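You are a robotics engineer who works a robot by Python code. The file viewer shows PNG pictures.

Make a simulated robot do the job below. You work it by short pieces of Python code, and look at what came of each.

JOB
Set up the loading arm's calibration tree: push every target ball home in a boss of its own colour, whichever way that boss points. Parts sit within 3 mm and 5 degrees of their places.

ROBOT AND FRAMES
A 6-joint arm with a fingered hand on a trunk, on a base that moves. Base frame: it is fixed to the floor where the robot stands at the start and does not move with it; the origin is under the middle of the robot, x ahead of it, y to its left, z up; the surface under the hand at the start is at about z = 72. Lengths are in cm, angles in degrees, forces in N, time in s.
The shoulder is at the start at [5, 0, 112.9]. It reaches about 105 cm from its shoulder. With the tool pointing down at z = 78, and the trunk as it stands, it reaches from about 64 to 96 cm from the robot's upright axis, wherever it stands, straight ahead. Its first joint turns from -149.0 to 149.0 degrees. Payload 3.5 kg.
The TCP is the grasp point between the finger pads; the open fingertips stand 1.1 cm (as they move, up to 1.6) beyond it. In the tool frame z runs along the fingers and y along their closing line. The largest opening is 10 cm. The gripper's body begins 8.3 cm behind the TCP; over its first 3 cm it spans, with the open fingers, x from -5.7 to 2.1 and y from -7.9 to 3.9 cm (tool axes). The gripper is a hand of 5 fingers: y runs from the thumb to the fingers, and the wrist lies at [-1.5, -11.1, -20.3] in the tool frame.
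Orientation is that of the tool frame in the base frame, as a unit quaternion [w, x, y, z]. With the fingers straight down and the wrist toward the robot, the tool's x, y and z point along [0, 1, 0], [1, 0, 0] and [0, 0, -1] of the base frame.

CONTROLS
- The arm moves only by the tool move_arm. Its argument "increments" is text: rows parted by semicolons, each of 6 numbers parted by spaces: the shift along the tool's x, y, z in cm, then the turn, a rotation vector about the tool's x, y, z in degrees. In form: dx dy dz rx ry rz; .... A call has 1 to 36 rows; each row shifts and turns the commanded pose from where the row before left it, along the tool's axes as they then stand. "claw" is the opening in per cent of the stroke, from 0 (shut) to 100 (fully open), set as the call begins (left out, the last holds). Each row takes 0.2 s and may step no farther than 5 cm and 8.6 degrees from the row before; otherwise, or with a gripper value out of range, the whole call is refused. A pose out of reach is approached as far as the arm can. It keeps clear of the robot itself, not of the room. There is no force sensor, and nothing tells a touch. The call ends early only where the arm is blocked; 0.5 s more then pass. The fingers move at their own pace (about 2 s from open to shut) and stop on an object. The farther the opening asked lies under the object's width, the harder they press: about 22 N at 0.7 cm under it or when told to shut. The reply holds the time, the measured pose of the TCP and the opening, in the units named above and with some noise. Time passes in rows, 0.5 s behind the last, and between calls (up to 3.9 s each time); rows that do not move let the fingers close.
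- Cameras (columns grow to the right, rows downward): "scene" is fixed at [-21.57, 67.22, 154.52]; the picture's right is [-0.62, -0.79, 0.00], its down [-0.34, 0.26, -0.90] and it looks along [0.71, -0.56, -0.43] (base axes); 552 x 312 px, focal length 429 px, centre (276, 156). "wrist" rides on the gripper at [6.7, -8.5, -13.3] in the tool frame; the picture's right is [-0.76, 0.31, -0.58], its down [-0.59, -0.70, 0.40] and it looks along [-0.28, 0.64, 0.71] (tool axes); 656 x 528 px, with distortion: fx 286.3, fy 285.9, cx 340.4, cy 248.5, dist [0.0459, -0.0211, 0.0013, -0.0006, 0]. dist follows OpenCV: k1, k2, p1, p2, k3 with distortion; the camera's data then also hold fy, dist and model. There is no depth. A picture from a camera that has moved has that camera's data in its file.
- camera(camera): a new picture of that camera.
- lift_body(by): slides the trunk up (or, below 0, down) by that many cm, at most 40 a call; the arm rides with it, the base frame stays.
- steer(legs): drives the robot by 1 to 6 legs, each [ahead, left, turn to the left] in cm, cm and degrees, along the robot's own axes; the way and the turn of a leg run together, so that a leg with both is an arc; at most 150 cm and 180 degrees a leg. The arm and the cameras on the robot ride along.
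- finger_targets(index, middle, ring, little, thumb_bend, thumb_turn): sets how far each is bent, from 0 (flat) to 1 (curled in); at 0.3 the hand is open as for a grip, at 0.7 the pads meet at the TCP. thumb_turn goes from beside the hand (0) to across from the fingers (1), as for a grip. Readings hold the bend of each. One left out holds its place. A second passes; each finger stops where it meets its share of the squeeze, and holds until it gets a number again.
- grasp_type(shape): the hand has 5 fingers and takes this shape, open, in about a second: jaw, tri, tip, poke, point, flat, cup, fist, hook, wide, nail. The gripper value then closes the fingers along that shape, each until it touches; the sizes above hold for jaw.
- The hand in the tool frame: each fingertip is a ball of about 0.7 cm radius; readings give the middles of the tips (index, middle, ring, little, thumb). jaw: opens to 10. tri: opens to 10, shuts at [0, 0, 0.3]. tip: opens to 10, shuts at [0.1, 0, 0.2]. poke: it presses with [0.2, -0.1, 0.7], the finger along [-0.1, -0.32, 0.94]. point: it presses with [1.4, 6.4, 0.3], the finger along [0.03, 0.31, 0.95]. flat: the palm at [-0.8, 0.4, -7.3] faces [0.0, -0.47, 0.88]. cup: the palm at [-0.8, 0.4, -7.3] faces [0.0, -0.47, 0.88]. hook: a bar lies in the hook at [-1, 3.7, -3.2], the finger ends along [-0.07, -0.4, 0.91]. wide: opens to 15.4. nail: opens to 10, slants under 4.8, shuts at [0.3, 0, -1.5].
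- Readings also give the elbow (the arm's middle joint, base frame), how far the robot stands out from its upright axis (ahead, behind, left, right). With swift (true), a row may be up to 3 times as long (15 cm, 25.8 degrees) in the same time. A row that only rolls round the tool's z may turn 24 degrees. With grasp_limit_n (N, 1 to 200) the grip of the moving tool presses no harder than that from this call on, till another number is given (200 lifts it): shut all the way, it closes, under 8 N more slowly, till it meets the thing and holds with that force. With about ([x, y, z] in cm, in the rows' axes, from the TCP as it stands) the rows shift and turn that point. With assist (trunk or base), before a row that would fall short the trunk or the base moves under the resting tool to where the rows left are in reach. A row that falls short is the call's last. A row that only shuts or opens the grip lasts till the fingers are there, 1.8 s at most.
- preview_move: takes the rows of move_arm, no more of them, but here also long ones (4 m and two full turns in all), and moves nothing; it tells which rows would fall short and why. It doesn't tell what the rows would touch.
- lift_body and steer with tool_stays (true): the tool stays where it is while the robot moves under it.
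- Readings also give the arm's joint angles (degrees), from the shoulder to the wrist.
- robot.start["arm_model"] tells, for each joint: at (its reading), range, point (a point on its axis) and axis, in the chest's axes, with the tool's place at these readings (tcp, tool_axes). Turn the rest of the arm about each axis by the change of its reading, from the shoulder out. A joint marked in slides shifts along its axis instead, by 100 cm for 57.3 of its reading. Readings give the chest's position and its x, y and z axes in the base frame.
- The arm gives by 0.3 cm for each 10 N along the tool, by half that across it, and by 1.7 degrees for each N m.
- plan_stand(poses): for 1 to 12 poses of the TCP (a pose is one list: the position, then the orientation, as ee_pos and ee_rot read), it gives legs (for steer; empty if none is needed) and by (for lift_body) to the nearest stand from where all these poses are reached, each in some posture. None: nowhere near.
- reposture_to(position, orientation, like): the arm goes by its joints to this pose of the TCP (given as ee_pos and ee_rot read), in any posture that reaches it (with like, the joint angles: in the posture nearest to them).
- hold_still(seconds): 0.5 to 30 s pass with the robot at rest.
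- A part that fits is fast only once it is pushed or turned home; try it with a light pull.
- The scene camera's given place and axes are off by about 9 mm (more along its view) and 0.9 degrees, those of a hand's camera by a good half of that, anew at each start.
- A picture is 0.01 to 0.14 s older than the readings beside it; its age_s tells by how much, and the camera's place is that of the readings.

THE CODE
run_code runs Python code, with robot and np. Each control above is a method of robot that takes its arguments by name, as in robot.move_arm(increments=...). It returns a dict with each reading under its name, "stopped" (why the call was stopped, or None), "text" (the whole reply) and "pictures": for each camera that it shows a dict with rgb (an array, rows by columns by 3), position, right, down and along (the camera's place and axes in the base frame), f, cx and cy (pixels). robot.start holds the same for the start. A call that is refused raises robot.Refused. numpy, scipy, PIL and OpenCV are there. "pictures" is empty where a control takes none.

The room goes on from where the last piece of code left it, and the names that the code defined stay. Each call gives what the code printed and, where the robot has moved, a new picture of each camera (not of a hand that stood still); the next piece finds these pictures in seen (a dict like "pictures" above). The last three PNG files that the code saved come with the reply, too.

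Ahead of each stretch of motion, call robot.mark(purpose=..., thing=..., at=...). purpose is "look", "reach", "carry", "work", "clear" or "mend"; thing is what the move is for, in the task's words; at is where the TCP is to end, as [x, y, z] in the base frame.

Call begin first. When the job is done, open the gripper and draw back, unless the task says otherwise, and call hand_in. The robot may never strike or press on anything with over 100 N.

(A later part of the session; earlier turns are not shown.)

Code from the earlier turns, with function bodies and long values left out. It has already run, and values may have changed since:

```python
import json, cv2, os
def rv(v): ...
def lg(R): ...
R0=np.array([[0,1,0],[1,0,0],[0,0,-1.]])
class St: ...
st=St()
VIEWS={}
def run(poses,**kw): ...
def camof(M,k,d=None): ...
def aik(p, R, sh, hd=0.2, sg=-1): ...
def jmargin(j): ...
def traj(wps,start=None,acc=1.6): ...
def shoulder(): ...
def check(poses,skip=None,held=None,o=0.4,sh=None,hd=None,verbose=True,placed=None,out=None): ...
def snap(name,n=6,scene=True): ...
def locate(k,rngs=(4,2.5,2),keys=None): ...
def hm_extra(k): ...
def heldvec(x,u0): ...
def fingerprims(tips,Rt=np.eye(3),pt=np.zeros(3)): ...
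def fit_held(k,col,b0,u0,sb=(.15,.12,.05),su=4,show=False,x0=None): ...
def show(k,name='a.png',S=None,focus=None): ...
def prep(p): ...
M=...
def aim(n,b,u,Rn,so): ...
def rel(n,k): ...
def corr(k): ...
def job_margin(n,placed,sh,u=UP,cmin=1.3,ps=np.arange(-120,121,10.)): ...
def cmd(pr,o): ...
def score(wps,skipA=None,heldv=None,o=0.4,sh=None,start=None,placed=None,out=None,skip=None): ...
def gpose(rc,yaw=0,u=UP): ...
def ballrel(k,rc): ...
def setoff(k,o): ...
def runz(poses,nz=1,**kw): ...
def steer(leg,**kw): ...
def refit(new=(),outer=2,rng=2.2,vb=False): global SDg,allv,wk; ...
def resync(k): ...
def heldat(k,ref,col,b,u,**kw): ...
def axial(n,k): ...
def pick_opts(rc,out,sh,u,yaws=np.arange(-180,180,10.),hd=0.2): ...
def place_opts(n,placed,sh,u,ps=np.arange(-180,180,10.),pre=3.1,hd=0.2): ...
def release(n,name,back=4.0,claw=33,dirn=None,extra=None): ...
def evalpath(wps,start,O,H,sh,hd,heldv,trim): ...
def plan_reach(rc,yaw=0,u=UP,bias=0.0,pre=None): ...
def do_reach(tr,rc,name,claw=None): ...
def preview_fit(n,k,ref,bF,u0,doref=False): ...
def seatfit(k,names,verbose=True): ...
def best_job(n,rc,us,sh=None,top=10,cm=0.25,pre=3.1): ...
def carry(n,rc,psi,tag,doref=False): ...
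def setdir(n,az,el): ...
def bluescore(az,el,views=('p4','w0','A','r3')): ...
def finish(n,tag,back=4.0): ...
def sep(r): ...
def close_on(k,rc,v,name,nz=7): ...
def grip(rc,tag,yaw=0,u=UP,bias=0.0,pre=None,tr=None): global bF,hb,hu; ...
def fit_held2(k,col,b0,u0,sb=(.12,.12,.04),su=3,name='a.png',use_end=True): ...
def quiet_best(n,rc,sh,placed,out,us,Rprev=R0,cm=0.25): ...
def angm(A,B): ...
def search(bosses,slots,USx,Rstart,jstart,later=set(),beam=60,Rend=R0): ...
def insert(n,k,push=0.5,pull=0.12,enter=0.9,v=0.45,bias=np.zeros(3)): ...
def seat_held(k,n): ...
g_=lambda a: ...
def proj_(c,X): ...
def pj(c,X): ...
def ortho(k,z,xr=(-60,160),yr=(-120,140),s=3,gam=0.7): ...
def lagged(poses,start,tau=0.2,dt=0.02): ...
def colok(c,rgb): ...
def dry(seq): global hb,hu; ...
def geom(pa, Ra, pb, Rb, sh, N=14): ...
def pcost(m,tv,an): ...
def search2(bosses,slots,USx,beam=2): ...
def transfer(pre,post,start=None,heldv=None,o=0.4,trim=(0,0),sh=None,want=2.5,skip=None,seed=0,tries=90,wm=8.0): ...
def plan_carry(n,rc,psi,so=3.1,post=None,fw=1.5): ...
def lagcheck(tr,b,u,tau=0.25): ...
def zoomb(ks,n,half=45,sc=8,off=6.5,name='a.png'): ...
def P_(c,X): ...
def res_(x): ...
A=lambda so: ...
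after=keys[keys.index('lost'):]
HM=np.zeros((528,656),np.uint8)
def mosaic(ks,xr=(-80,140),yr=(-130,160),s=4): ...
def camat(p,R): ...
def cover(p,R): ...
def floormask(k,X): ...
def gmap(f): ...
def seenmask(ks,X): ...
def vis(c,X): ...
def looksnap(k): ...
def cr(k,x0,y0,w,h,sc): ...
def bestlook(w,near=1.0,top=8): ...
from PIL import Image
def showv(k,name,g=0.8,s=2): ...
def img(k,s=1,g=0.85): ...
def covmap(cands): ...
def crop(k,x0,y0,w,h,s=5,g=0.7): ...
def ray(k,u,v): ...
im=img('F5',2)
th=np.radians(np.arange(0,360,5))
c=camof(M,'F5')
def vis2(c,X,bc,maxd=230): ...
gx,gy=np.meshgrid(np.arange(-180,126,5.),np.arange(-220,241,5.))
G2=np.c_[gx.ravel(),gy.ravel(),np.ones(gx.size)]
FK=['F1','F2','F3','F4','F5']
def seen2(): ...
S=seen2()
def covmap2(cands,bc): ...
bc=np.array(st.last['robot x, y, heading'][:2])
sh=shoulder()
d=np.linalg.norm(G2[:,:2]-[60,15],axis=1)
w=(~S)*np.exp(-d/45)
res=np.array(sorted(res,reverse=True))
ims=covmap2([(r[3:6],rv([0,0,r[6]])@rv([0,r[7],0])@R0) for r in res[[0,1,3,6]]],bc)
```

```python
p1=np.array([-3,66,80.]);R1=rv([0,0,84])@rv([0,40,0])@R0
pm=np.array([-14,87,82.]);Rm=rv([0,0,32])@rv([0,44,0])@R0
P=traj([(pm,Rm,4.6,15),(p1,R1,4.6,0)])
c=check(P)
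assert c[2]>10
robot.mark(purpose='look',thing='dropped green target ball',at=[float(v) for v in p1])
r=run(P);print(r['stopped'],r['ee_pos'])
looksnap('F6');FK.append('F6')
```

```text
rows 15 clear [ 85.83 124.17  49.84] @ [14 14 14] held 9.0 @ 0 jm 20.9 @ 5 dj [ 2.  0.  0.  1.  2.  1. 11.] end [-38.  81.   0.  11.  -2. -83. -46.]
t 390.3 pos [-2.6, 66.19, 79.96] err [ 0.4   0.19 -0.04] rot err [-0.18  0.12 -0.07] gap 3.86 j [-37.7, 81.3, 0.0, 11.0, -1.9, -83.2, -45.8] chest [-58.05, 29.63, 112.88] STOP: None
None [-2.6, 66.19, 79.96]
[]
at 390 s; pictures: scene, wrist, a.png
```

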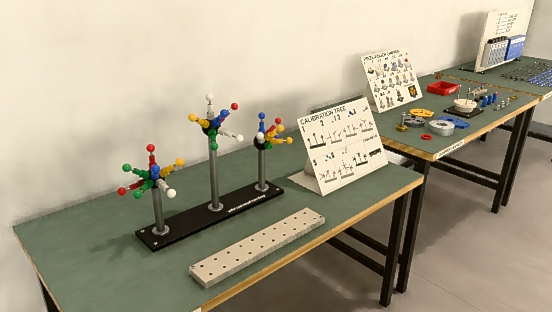

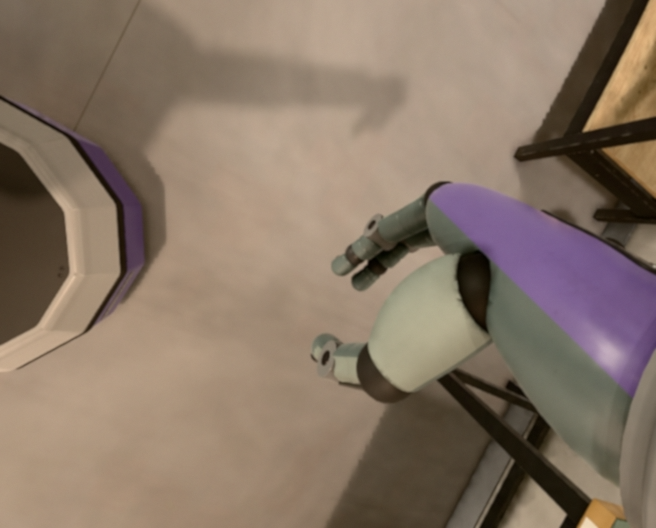

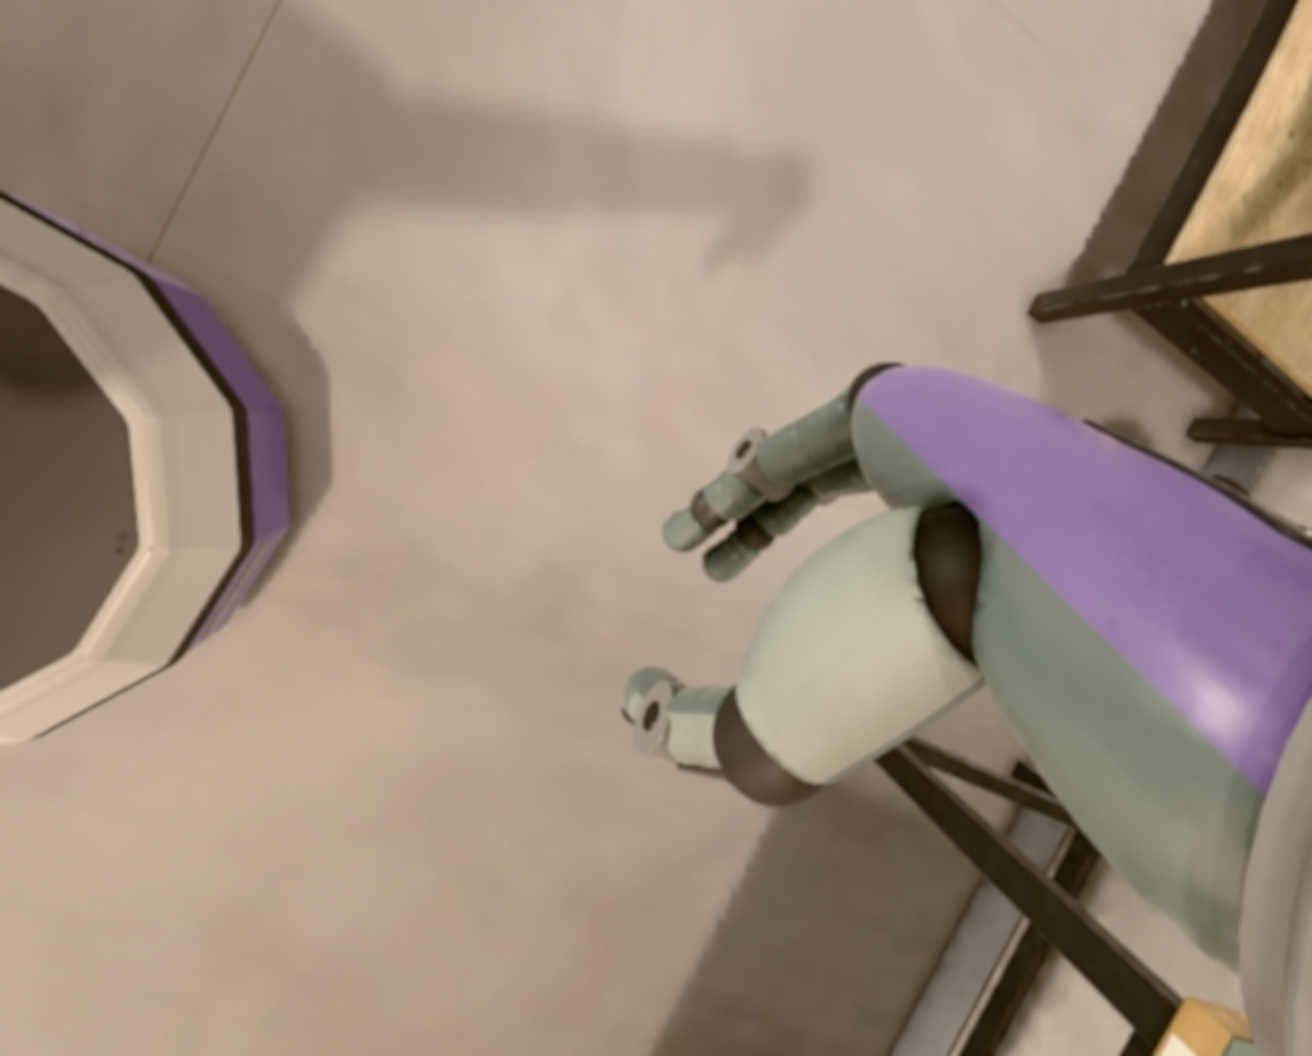

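```python
X=np.array([[100,-60,73.],[100,-85,73],[110,-50,73],[115,-70,73]])
ks=[]
for k in after+FK:
    c=camof(M,k);u,v=pj(c,X);ok=(u>2)&(u<654)&(v>2)&(v<526);ok[ok]&=HM[v[ok].astype(int),u[ok].astype(int)]==0
    if ok.any(): print(k,c['position'].round(0),ok.astype(int),np.c_[u,v].round(0).tolist());ks.append(k)
```

```text
L1 [ 62.  29. 109.] [0 0 1 1] [[465.0, 196.0], [500.0, 205.0], [437.0, 164.0], [464.0, 164.0]]
g16 [61. 30. 93.] [1 1 1 1] [[505.0, 144.0], [535.0, 160.0], [475.0, 106.0], [498.0, 113.0]]
c16 [61. 30. 93.] [1 1 1 1] [[505.0, 144.0], [535.0, 160.0], [474.0, 106.0], [497.0, 113.0]]
g17 [67. 11. 93.] [1 1 1 1] [[484.0, 144.0], [524.0, 161.0], [446.0, 99.0], [479.0, 107.0]]
c17 [67. 11. 93.] [1 1 1 1] [[484.0, 145.0], [523.0, 161.0], [446.0, 100.0], [478.0, 107.0]]
p17 [ 75.   5. 101.] [1 1 1 1] [[300.0, 445.0], [345.0, 445.0], [251.0, 400.0], [290.0, 394.0]]
ip17 [ 77.   4. 100.] [1 1 1 1] [[309.0, 438.0], [353.0, 439.0], [261.0, 393.0], [299.0, 387.0]]
hp17 [ 77.   4. 100.] [1 1 1 1] [[311.0, 439.0], [355.0, 439.0], [262.0, 393.0], [300.0, 387.0]]
r17 [ 75.   6. 102.] [1 1 1 1] [[302.0, 436.0], [347.0, 437.0], [255.0, 393.0], [293.0, 387.0]]
g18 [65. 19. 90.] [0 0 1 1] [[435.0, 192.0], [463.0, 208.0], [404.0, 154.0], [426.0, 163.0]]
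c18 [64. 18. 90.] [0 0 1 1] [[435.0, 191.0], [463.0, 207.0], [404.0, 153.0], [426.0, 162.0]]
p18 [ 83.  16. 128.] [0 1 0 0] [[393.0, 385.0], [438.0, 390.0], [364.0, 346.0], [400.0, 340.0]]
ip18 [ 83.  16. 126.] [0 1 0 0] [[399.0, 383.0], [444.0, 387.0], [370.0, 343.0], [406.0, 337.0]]
hp18 [ 83.  16. 125.] [0 1 0 0] [[402.0, 382.0], [446.0, 387.0], [373.0, 342.0], [409.0, 336.0]]
r18 [ 83.  16. 129.] [0 1 0 0] [[392.0, 385.0], [436.0, 390.0], [363.0, 346.0], [400.0, 340.0]]
g19 [62. 14. 90.] [0 0 1 1] [[454.0, 184.0], [475.0, 213.0], [438.0, 132.0], [458.0, 153.0]]
c19 [63. 14. 90.] [0 0 1 1] [[454.0, 184.0], [475.0, 213.0], [438.0, 133.0], [458.0, 153.0]]
p19 [66. 38. 88.] [1 1 1 1] [[468.0, 435.0], [493.0, 425.0], [420.0, 436.0], [432.0, 425.0]]
ip19 [68. 38. 88.] [1 1 1 1] [[483.0, 438.0], [507.0, 427.0], [433.0, 439.0], [445.0, 428.0]]
hp19 [68. 38. 88.] [1 1 1 1] [[487.0, 438.0], [510.0, 427.0], [437.0, 439.0], [448.0, 428.0]]
r19 [64. 38. 88.] [1 1 1 1] [[471.0, 436.0], [497.0, 426.0], [422.0, 437.0], [436.0, 427.0]]
g20 [67. 15. 93.] [1 1 0 0] [[380.0, 7.0], [419.0, 17.0], [327.0, -43.0], [361.0, -41.0]]
c20 [68. 15. 93.] [1 1 0 0] [[379.0, 8.0], [418.0, 18.0], [326.0, -41.0], [360.0, -40.0]]
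g20b [67. 15. 93.] [1 1 0 0] [[379.0, 8.0], [418.0, 17.0], [326.0, -42.0], [360.0, -41.0]]
c20b [67. 15. 93.] [1 1 0 0] [[379.0, 7.0], [418.0, 17.0], [326.0, -42.0], [360.0, -41.0]]
at 390 s; pictures: none, as the robot has not moved
```

```python
t=[crop('g16',400,40,210,160,4,0.8),crop('g17',390,40,210,160,4,0.8),crop('r17',200,350,210,160,4,0.8),crop('r18',320,300,210,160,4,0.8),crop('r19',350,350,210,160,4,0.8),crop('L1',390,100,210,160,4,0.8)]
Image.fromarray(np.vstack([np.hstack(t[:2]),np.hstack(t[2:4]),np.hstack(t[4:])])).save('a.png')
```

```text
at 390 s; pictures: a.png
```

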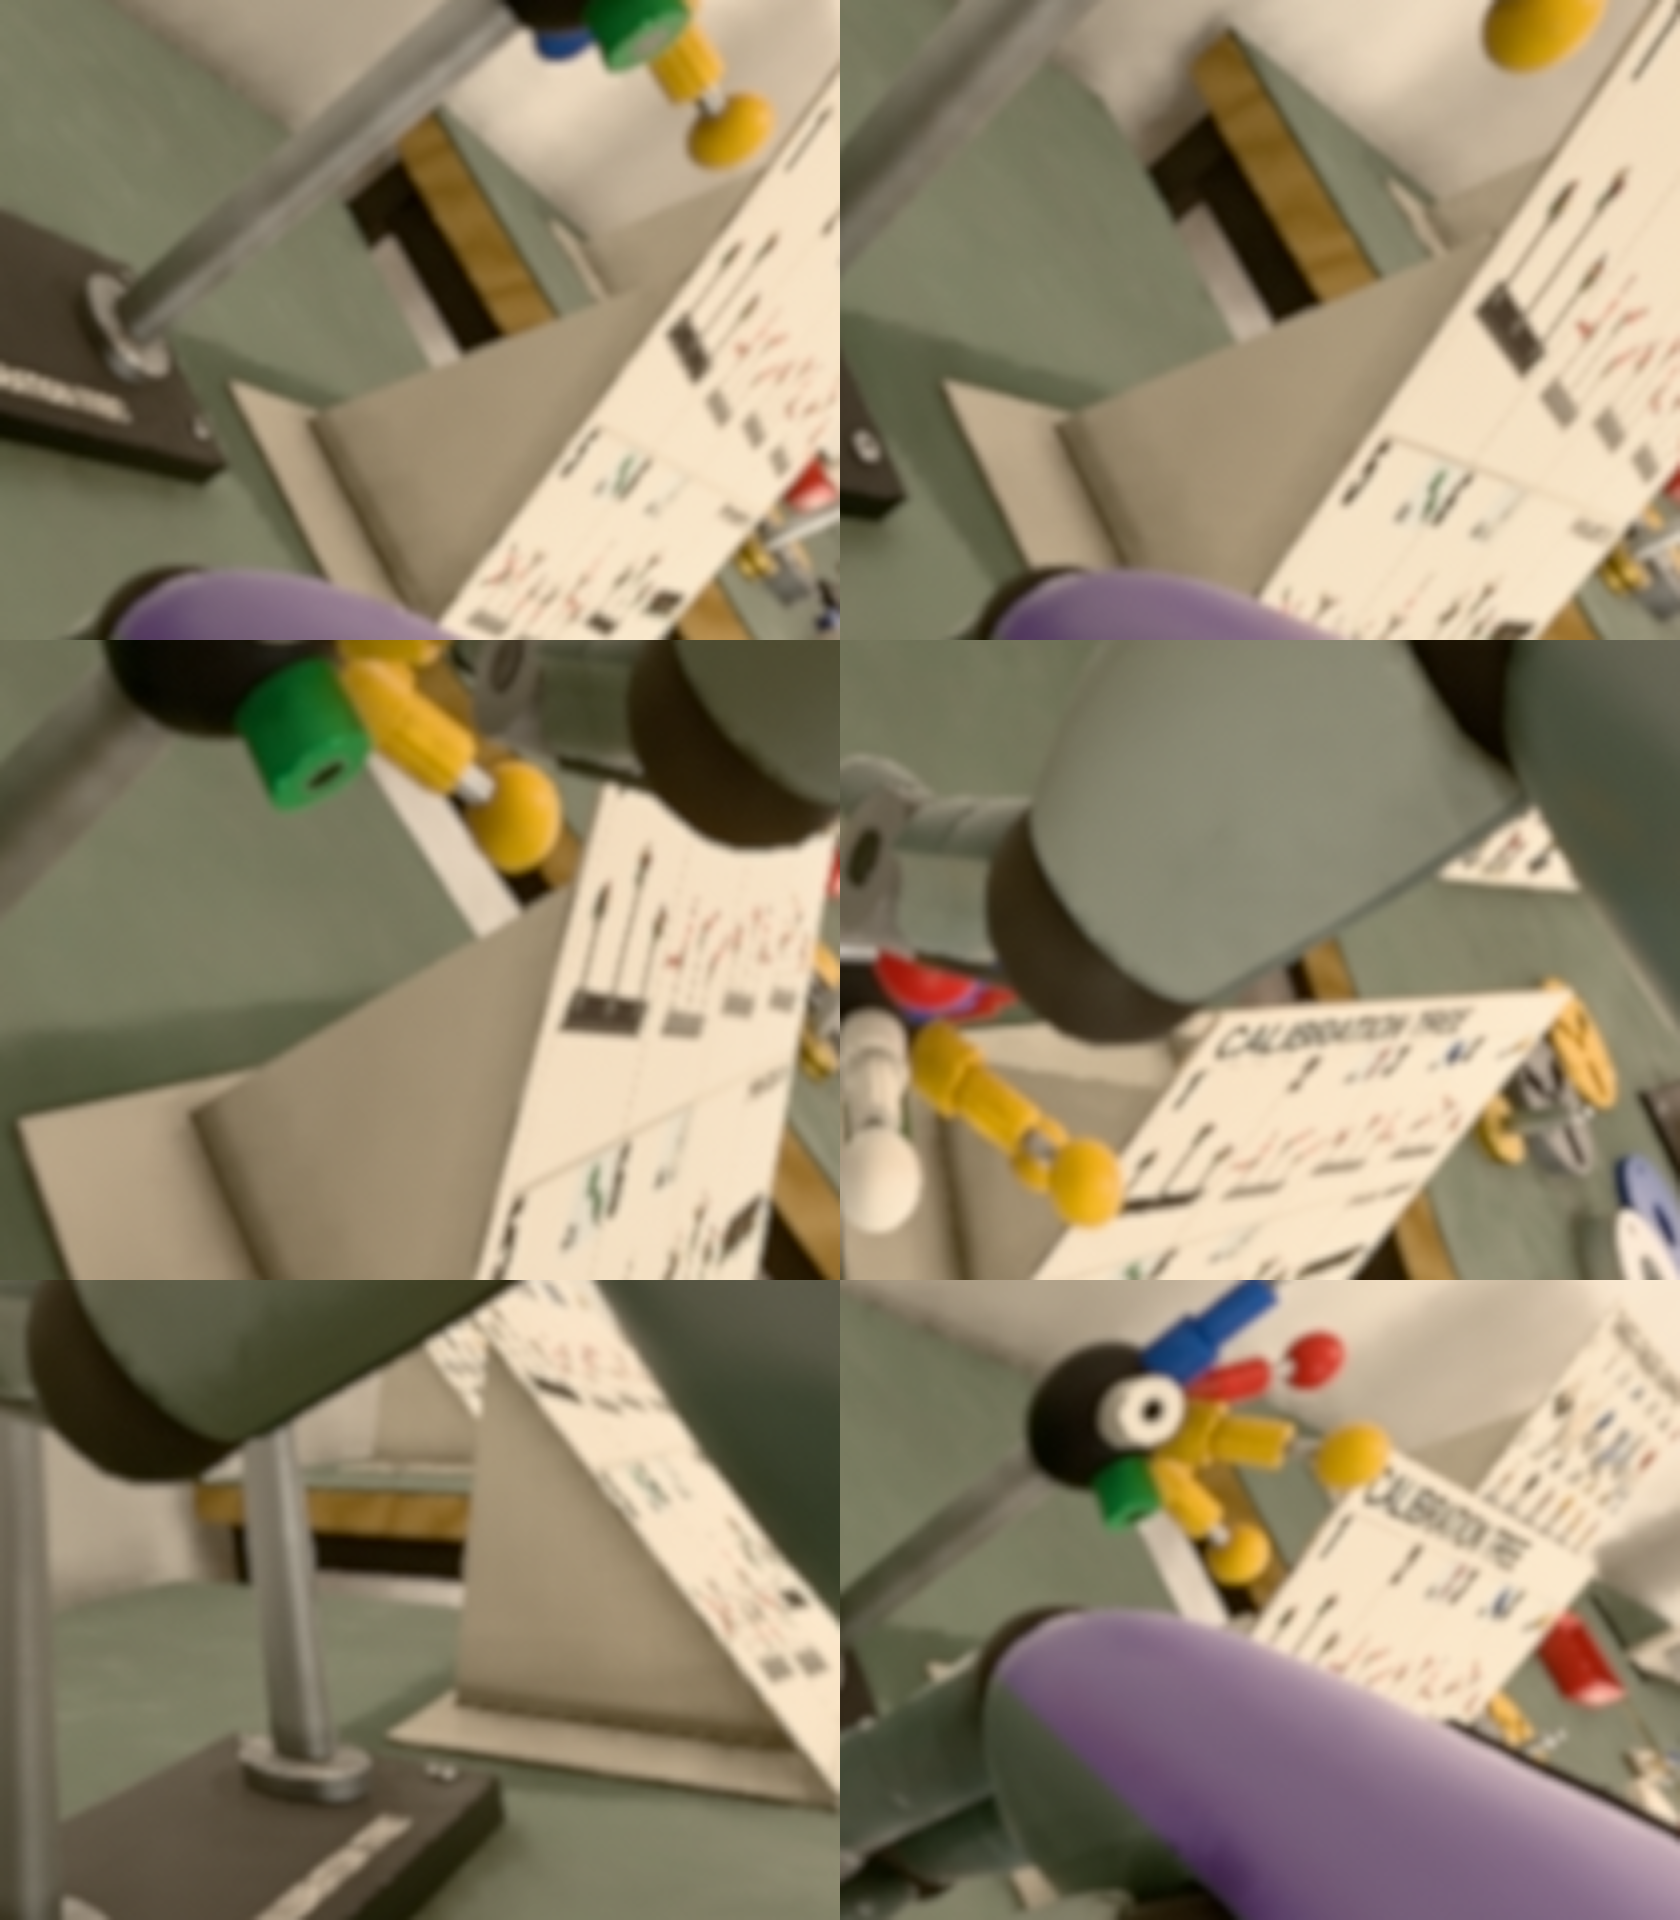

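```python
def chroma(k,s=1.3):
    f=cv2.GaussianBlur(VIEWS[k]['rgb'].astype(np.float32),(0,0),0.7)
    g=np.log((f[...,1]+6)/(0.75*f[...,0]+0.25*f[...,2]+6));g-=cv2.medianBlur(np.clip(g*300+128,0,255).astype(np.uint8),21).astype(np.float32)/300-128/300
    im=img(k,1,0.6).astype(np.float32)*0.6;m=np.clip((g-0.025)/0.08,0,1)[...,None]
    im=im*(1-m)+m*np.array([0,255,0]);return cv2.resize(im.astype(np.uint8),None,fx=s,fy=s,interpolation=cv2.INTER_NEAREST)
Image.fromarray(np.vstack([np.hstack([chroma('F1'),chroma('F2')]),np.hstack([chroma('F3'),chroma('F6')])])).save('a.png')
Image.fromarray(np.vstack([crop('F1',90,0,570,190,3,0.5),crop('F3',140,0,340,190,3,0.5)[:,:1020].repeat(1,0) if False else np.hstack([crop('F3',120,0,360,190,3,0.5),crop('F6',430,338,210,190,3,0.5)])])).save('b.png')
Image.fromarray(chroma('F6_s',3)).save('c.png')
```

```text
Traceback (most recent call last):
  File "code175", line 7, in <module>
    Image.fromarray(np.vstack([crop('F1',90,0,570,190,3,0.5),crop('F3',140,0,340,190,3,0.5)[:,:1020].repeat(1,0) if False else np.hstack([crop('F3',120,0,360,190,3,0.5),crop('F6',430,338,210,190,3,0.5)])])).save('b.png')
                    ~~~~~~~~~^^^^^^^^^^^^^^^^^^^^^^^^^^^^^^^^^^^^^^^^^^^^^^^^^^^^^^^^^^^^^^^^^^^^^^^^^^^^^^^^^^^^^^^^^^^^^^^^^^^^^^^^^^^^^^^^^^^^^^^^^^^^^^^^^^^^^^^^^^^^^^^^^^^^^^^^^^^^^^^^^^^^^^^^^^^^^^^^
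ValueError: all the input array dimensions except for the concatenation axis must match exactly, but along dimension 1, the array at index 0 has size 1698 and the array at index 1 has size 1710
at 390 s; pictures: a.png
```

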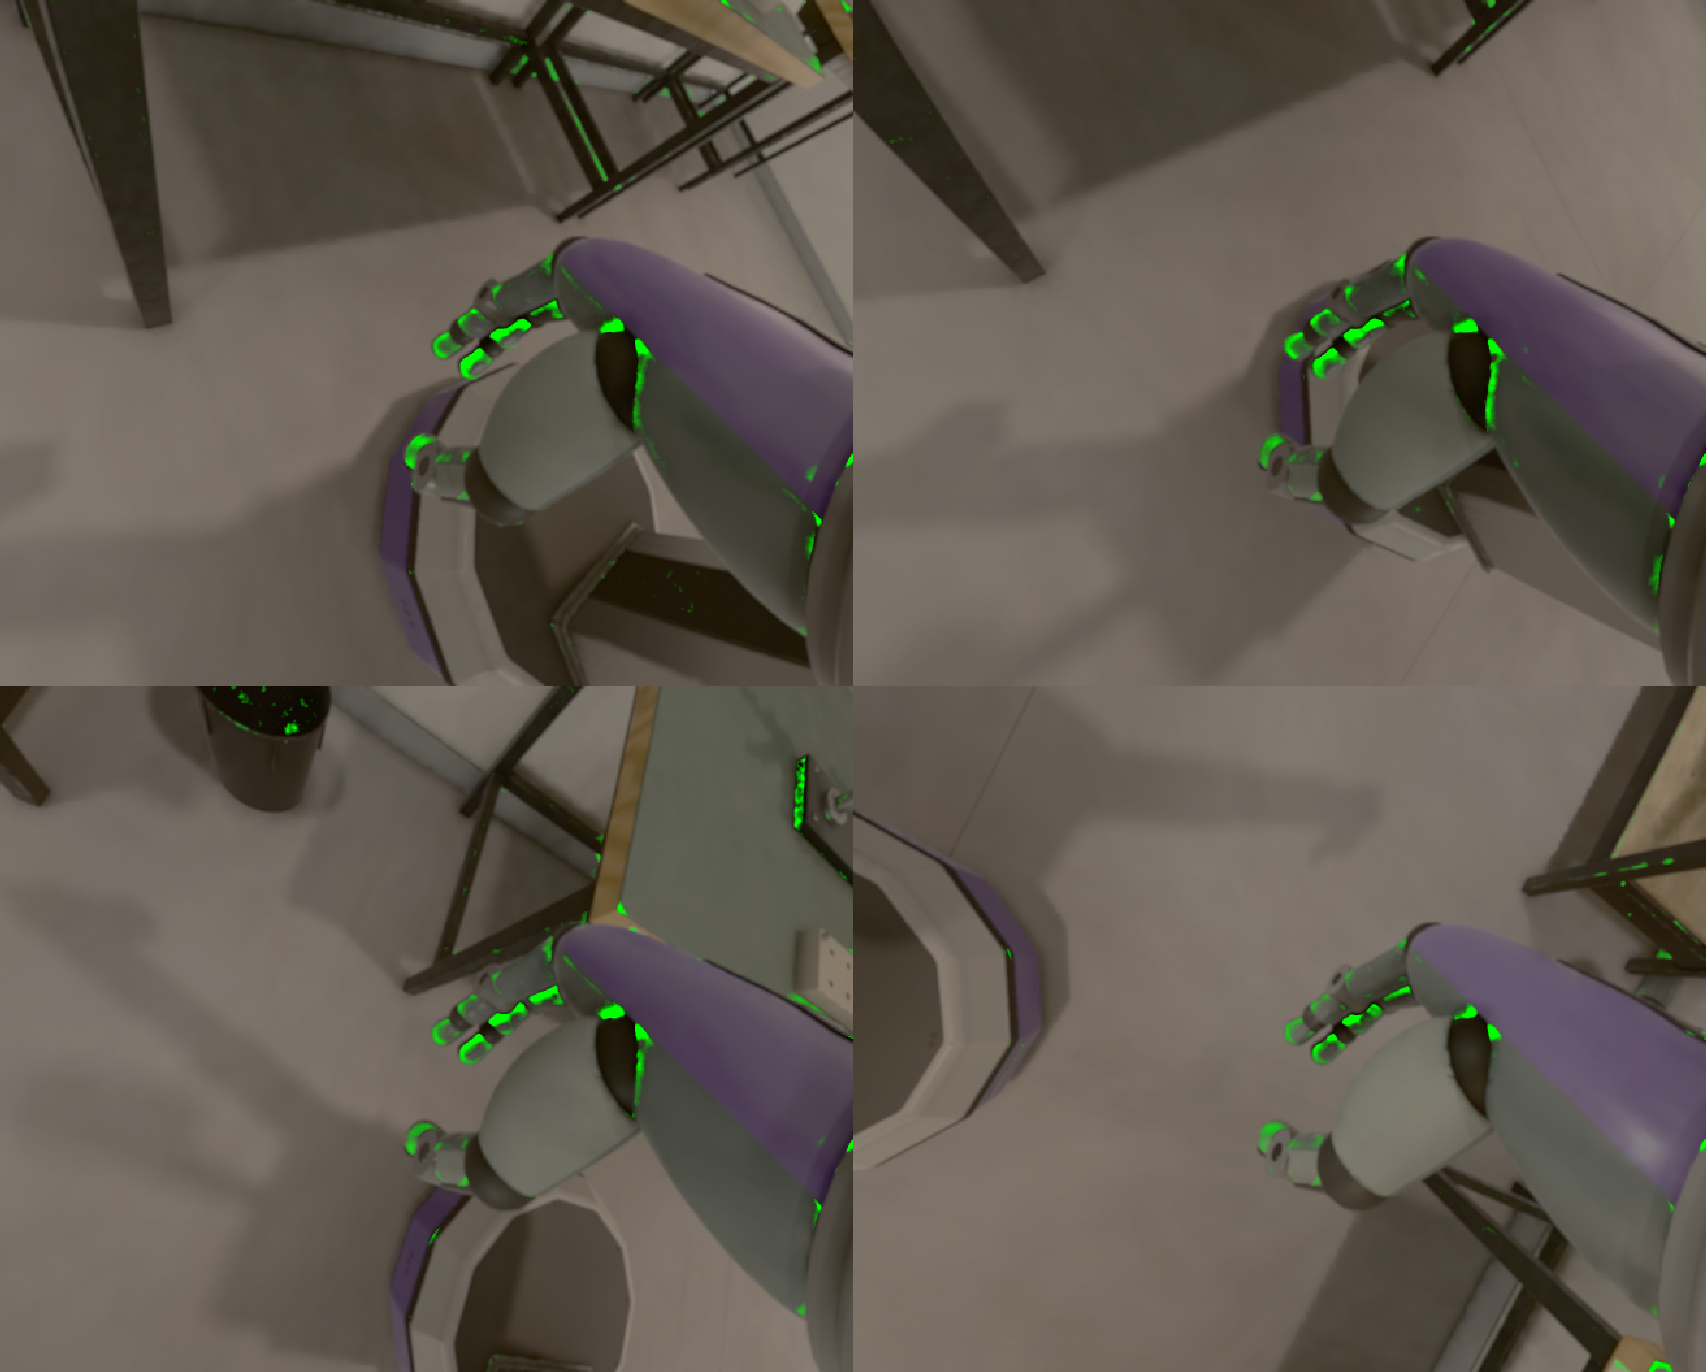

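```python
tiles=[]
for k in ['lost','L1','g16','p16','r16','g17','p17','r17','g18','p18','r18','g19','p19','r19','g20','r20']:
    ks=k+'_s';c=camof(M,ks);P_=VIEWS[k]['ee']-VIEWS[k]['eR']@np.array([0,3,8.])
    u,v=pj(c,P_[None]);x0=int(np.clip(u[0]-45,0,552-90));y0=int(np.clip(v[0]-45,0,312-90))
    t=crop(ks,x0,y0,90,90,5,0.7);cv2.putText(t,k,(5,20),0,0.7,(255,0,255),2);tiles.append(t)
Image.fromarray(np.vstack([np.hstack(tiles[i:i+4]) for i in range(0,16,4)])).save('a.png')
```

```text
at 390 s; pictures: a.png
```

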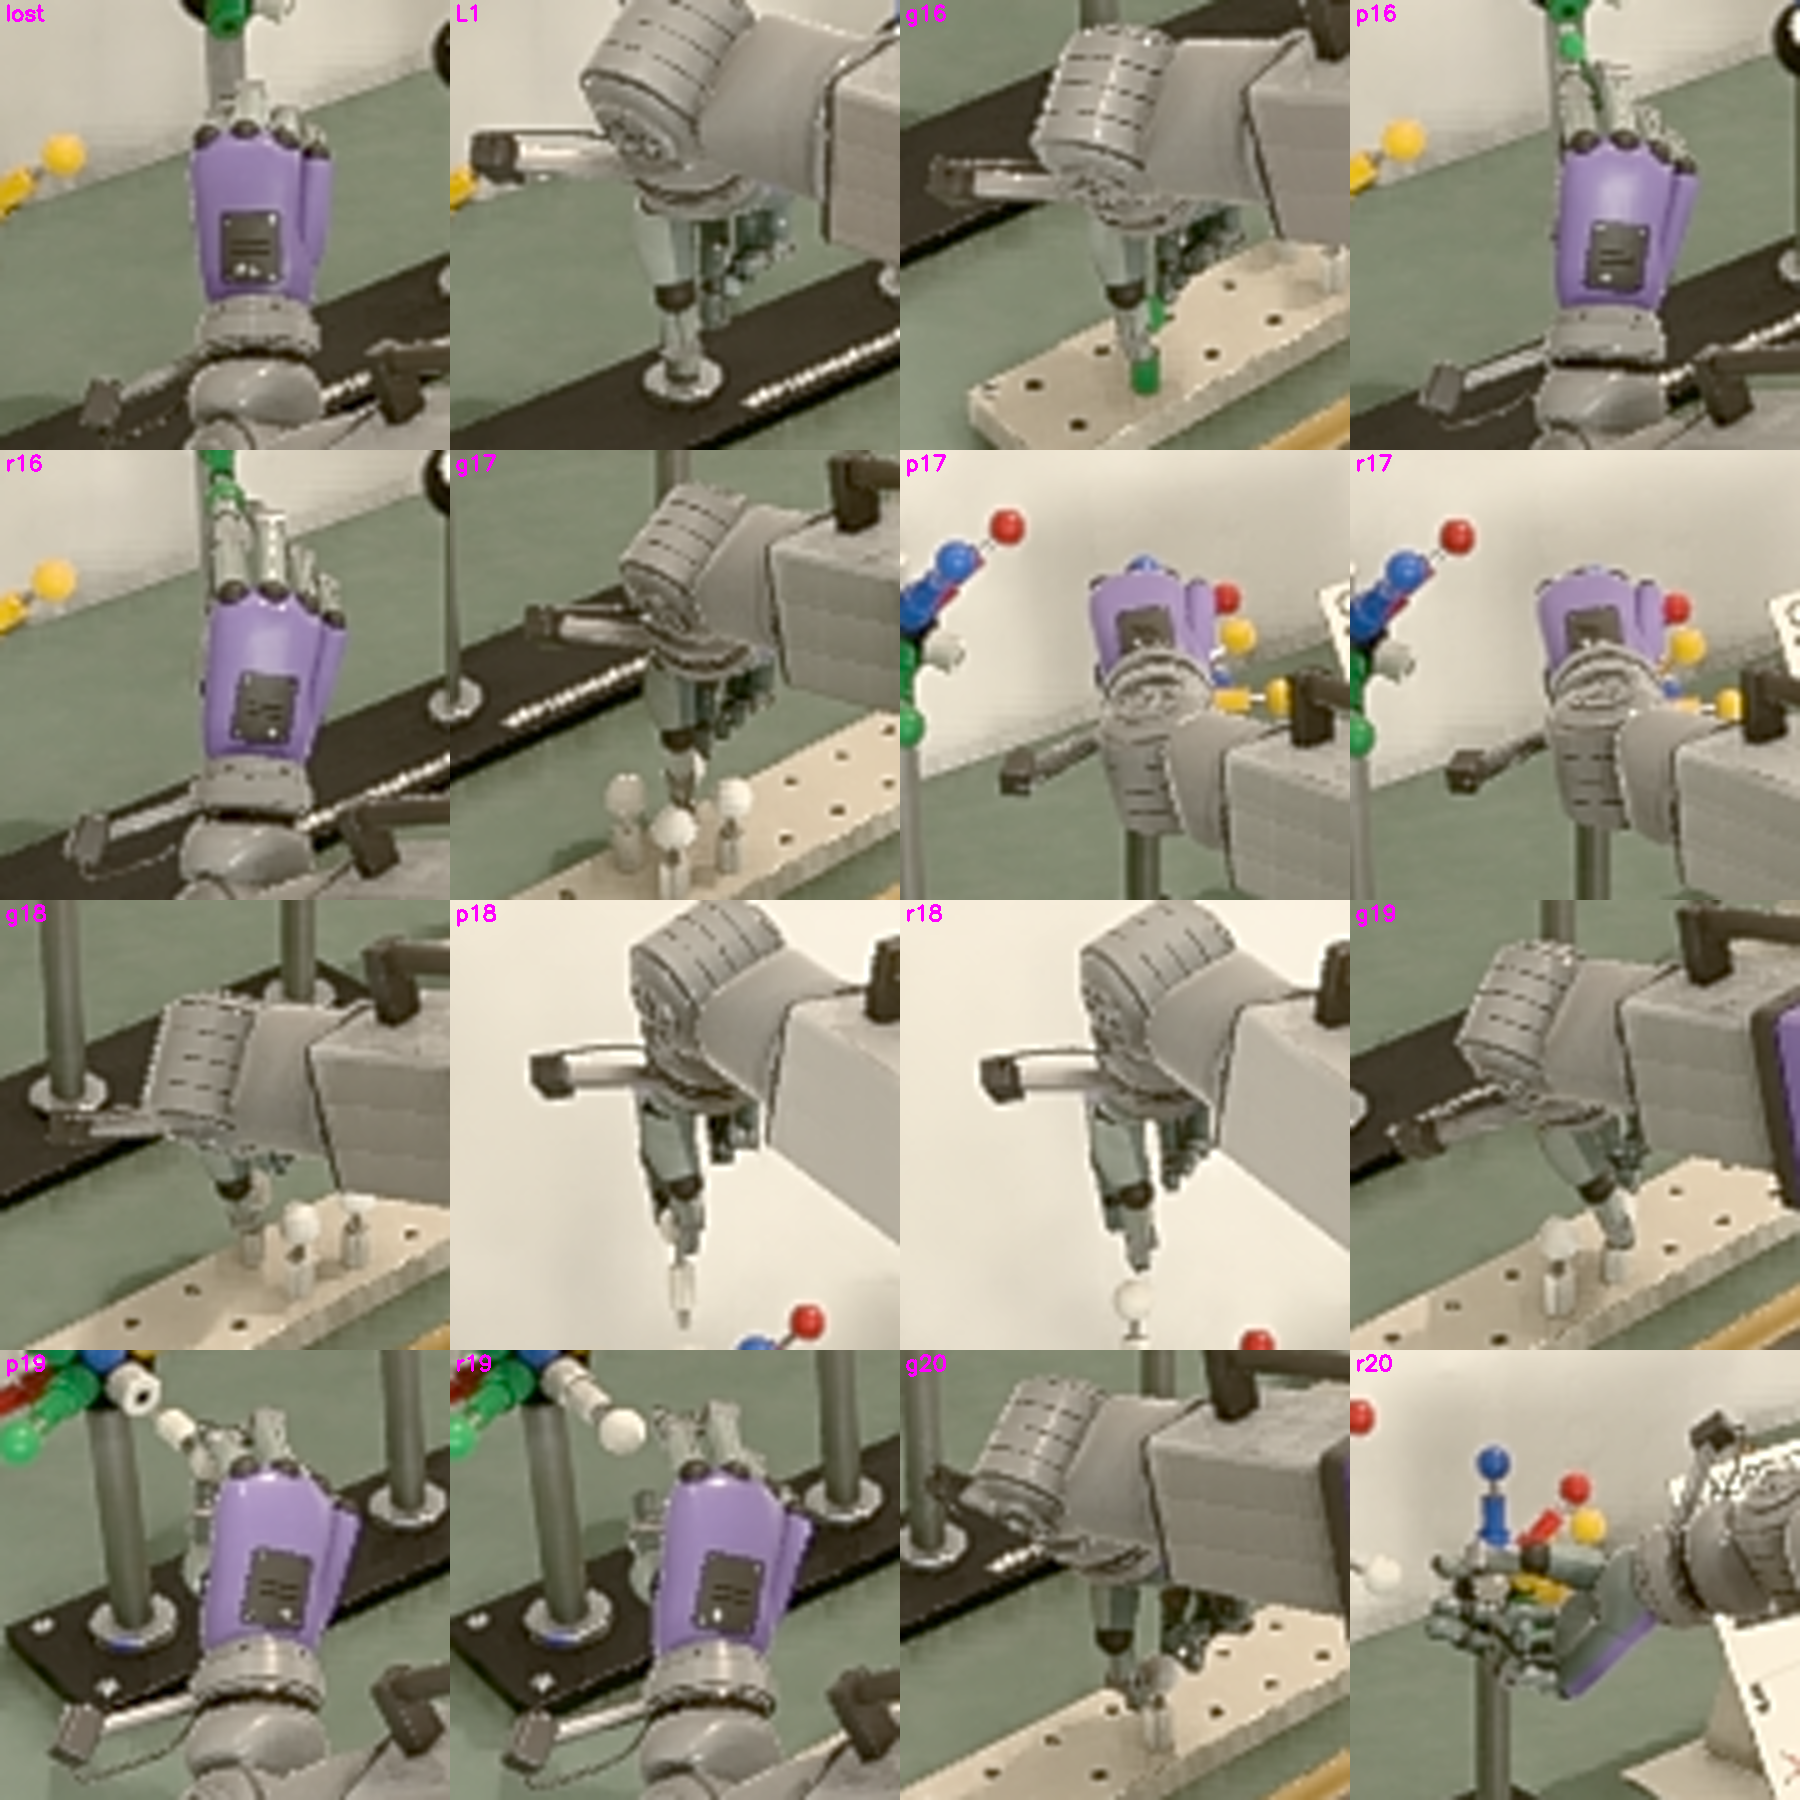

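```python
gx,gy=np.meshgrid(np.arange(-300,126,7.),np.arange(-330,301,7.));G2=np.c_[gx.ravel(),gy.ravel(),np.ones(gx.size)]
def seen2(maxd=330):
    S=np.zeros(len(G2),bool)
    for k in after+FK: S|=vis2(camof(M,k),G2,VIEWS[k]['chest'][:2],maxd)
    return S
S=seen2()
def covmap2(cands,bc):
    ims=[];s_=1.4;X0,Y0=430,185
    px=lambda x,y:(int(X0-s_*y),int(Y0-s_*x))
    for p,R in cands:
        V=vis2(camat(np.array(p,float),R),G2,bc,330)
        im=np.full((620,910,3),255,np.uint8)
        for X,s,v in zip(G2,S,V):
            c=(170,170,170) if s else ((0,180,0) if v else (220,40,40))
            cv2.circle(im,px(X[0],X[1]),4,c,-1)
        cv2.rectangle(im,px(123,62),px(53,-76),(0,0,0),1);cv2.circle(im,px(-0.8,2.4),43,(0,0,255),1);cv2.circle(im,px(*bc),43,(0,0,0),2)
        ims.append(im)
    return ims
d=np.linalg.norm(G2[:,:2]-[60,15],axis=1);w=(~S)*np.exp(-d/70)
res=[]
for az in (20,0,-20):
  for rad in (62,72):
    for z in (80,95):
      for yaw in range(-160,121,20):
        for pitch in (-20,0,20,40):
            R=rv([0,0,az+yaw])@rv([0,pitch,0])@R0;p=np.r_[sh[:2]+rad*np.array([np.cos(np.radians(az)),np.sin(np.radians(az))]),z]
            m=jmargin(aik(p[None],R[None],sh))[0]
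            if m>8:
                g=(w*vis2(camat(p,R),G2,bc,330)).sum()/w.sum();L=np.linalg.norm(p-st.p)+0.5*np.linalg.norm(lg(st.R.T@R));res.append((g-L/1500,g,L,*p,az+yaw,pitch,m))
res=np.array(sorted(res,reverse=True));print(res[:12].round(2))
ims=covmap2([(r[3:6],rv([0,0,r[6]])@rv([0,r[7],0])@R0) for r in res[[0,1,3,6]]],bc)
Image.fromarray(np.vstack([np.hstack(ims[:2]),np.hstack(ims[2:])])).save('a.png')
```

```text
[[   0.22    0.26   56.86   14.56   54.26   95.    100.    -20.     22.9 ]
 [   0.22    0.26   52.07   14.56   54.26   80.    100.    -20.     19.41]
 [   0.22    0.25   48.17    5.16   50.84   80.    100.    -20.     28.57]
 [   0.22    0.26   53.79    5.16   50.84   95.    100.    -20.     21.26]
 [   0.22    0.26   69.22    8.9    29.63   80.    100.    -20.     13.61]
 [   0.2     0.23   44.32    5.16   50.84   95.    100.      0.     23.07]
 [   0.2     0.28  127.54    5.16    8.43   80.   -140.      0.     12.11]
 [   0.2     0.23   52.9     5.16   50.84   95.     80.    -20.     26.69]
 [   0.19    0.22   47.39   14.56   54.26   95.    100.      0.     24.16]
 [   0.19    0.22   47.28    5.16   50.84   80.     80.    -20.     34.56]
 [   0.19    0.22   38.7     5.16   50.84   80.    100.      0.     33.9 ]
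 [   0.19    0.23   55.97   14.56   54.26   95.     80.    -20.     39.84]]
at 390 s; pictures: a.png
```

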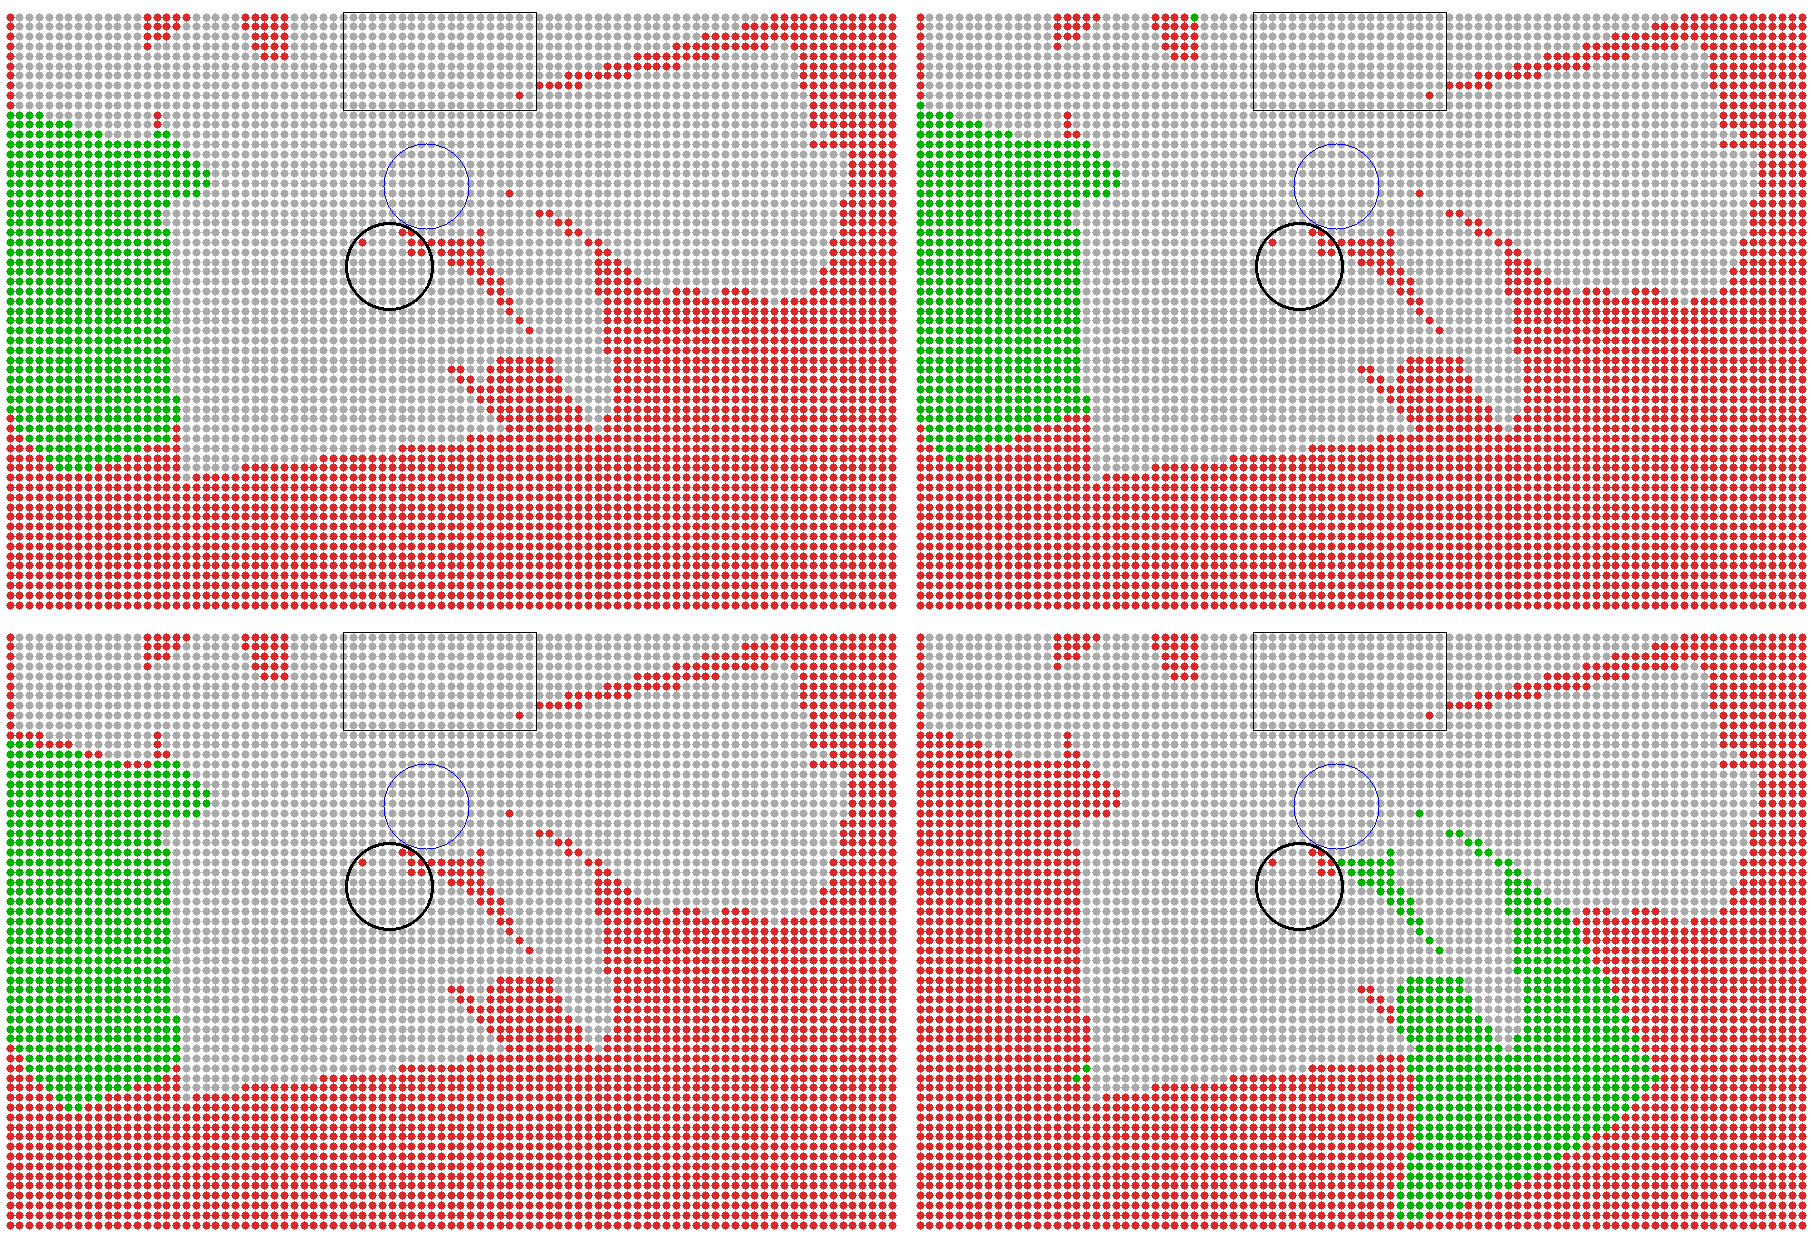

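```python
p1=np.array([9,49,92.]);R1=rv([0,0,90])@rv([0,-17,0])@R0
P=traj([(p1,R1,4.6,0)])
c=check(P)
assert c[2]>10
robot.mark(purpose='look',thing='dropped green target ball',at=[float(v) for v in p1])
r=run(P);print(r['stopped'],r['ee_pos'])
looksnap('F7');FK.append('F7')
Image.fromarray(chroma('F7',2)).save('b.png')
```

```text
rows 10 clear [64.76 93.8  43.71] @ [9 9 9] held 9.0 @ 0 jm 29.5 @ 9 dj [5. 1. 0. 1. 8. 3. 7.] end [ -3.  86.   0.   9.  54. -86. -92.]
t 392.7 pos [9.34, 49.17, 91.94] err [ 0.34  0.17 -0.06] rot err [-0.14  0.15 -0.21] gap 3.86 j [-2.6, 85.8, 0.0, 9.2, 54.3, -85.4, -91.9] chest [-58.03, 29.61, 112.83] STOP: None
None [9.34, 49.17, 91.94]
[([438.7, 130.1], 119), ([393.6, 175.2], 1379), ([562.8, 211.7], 21)]
at 393 s; pictures: scene, wrist, a.png, b.png
```

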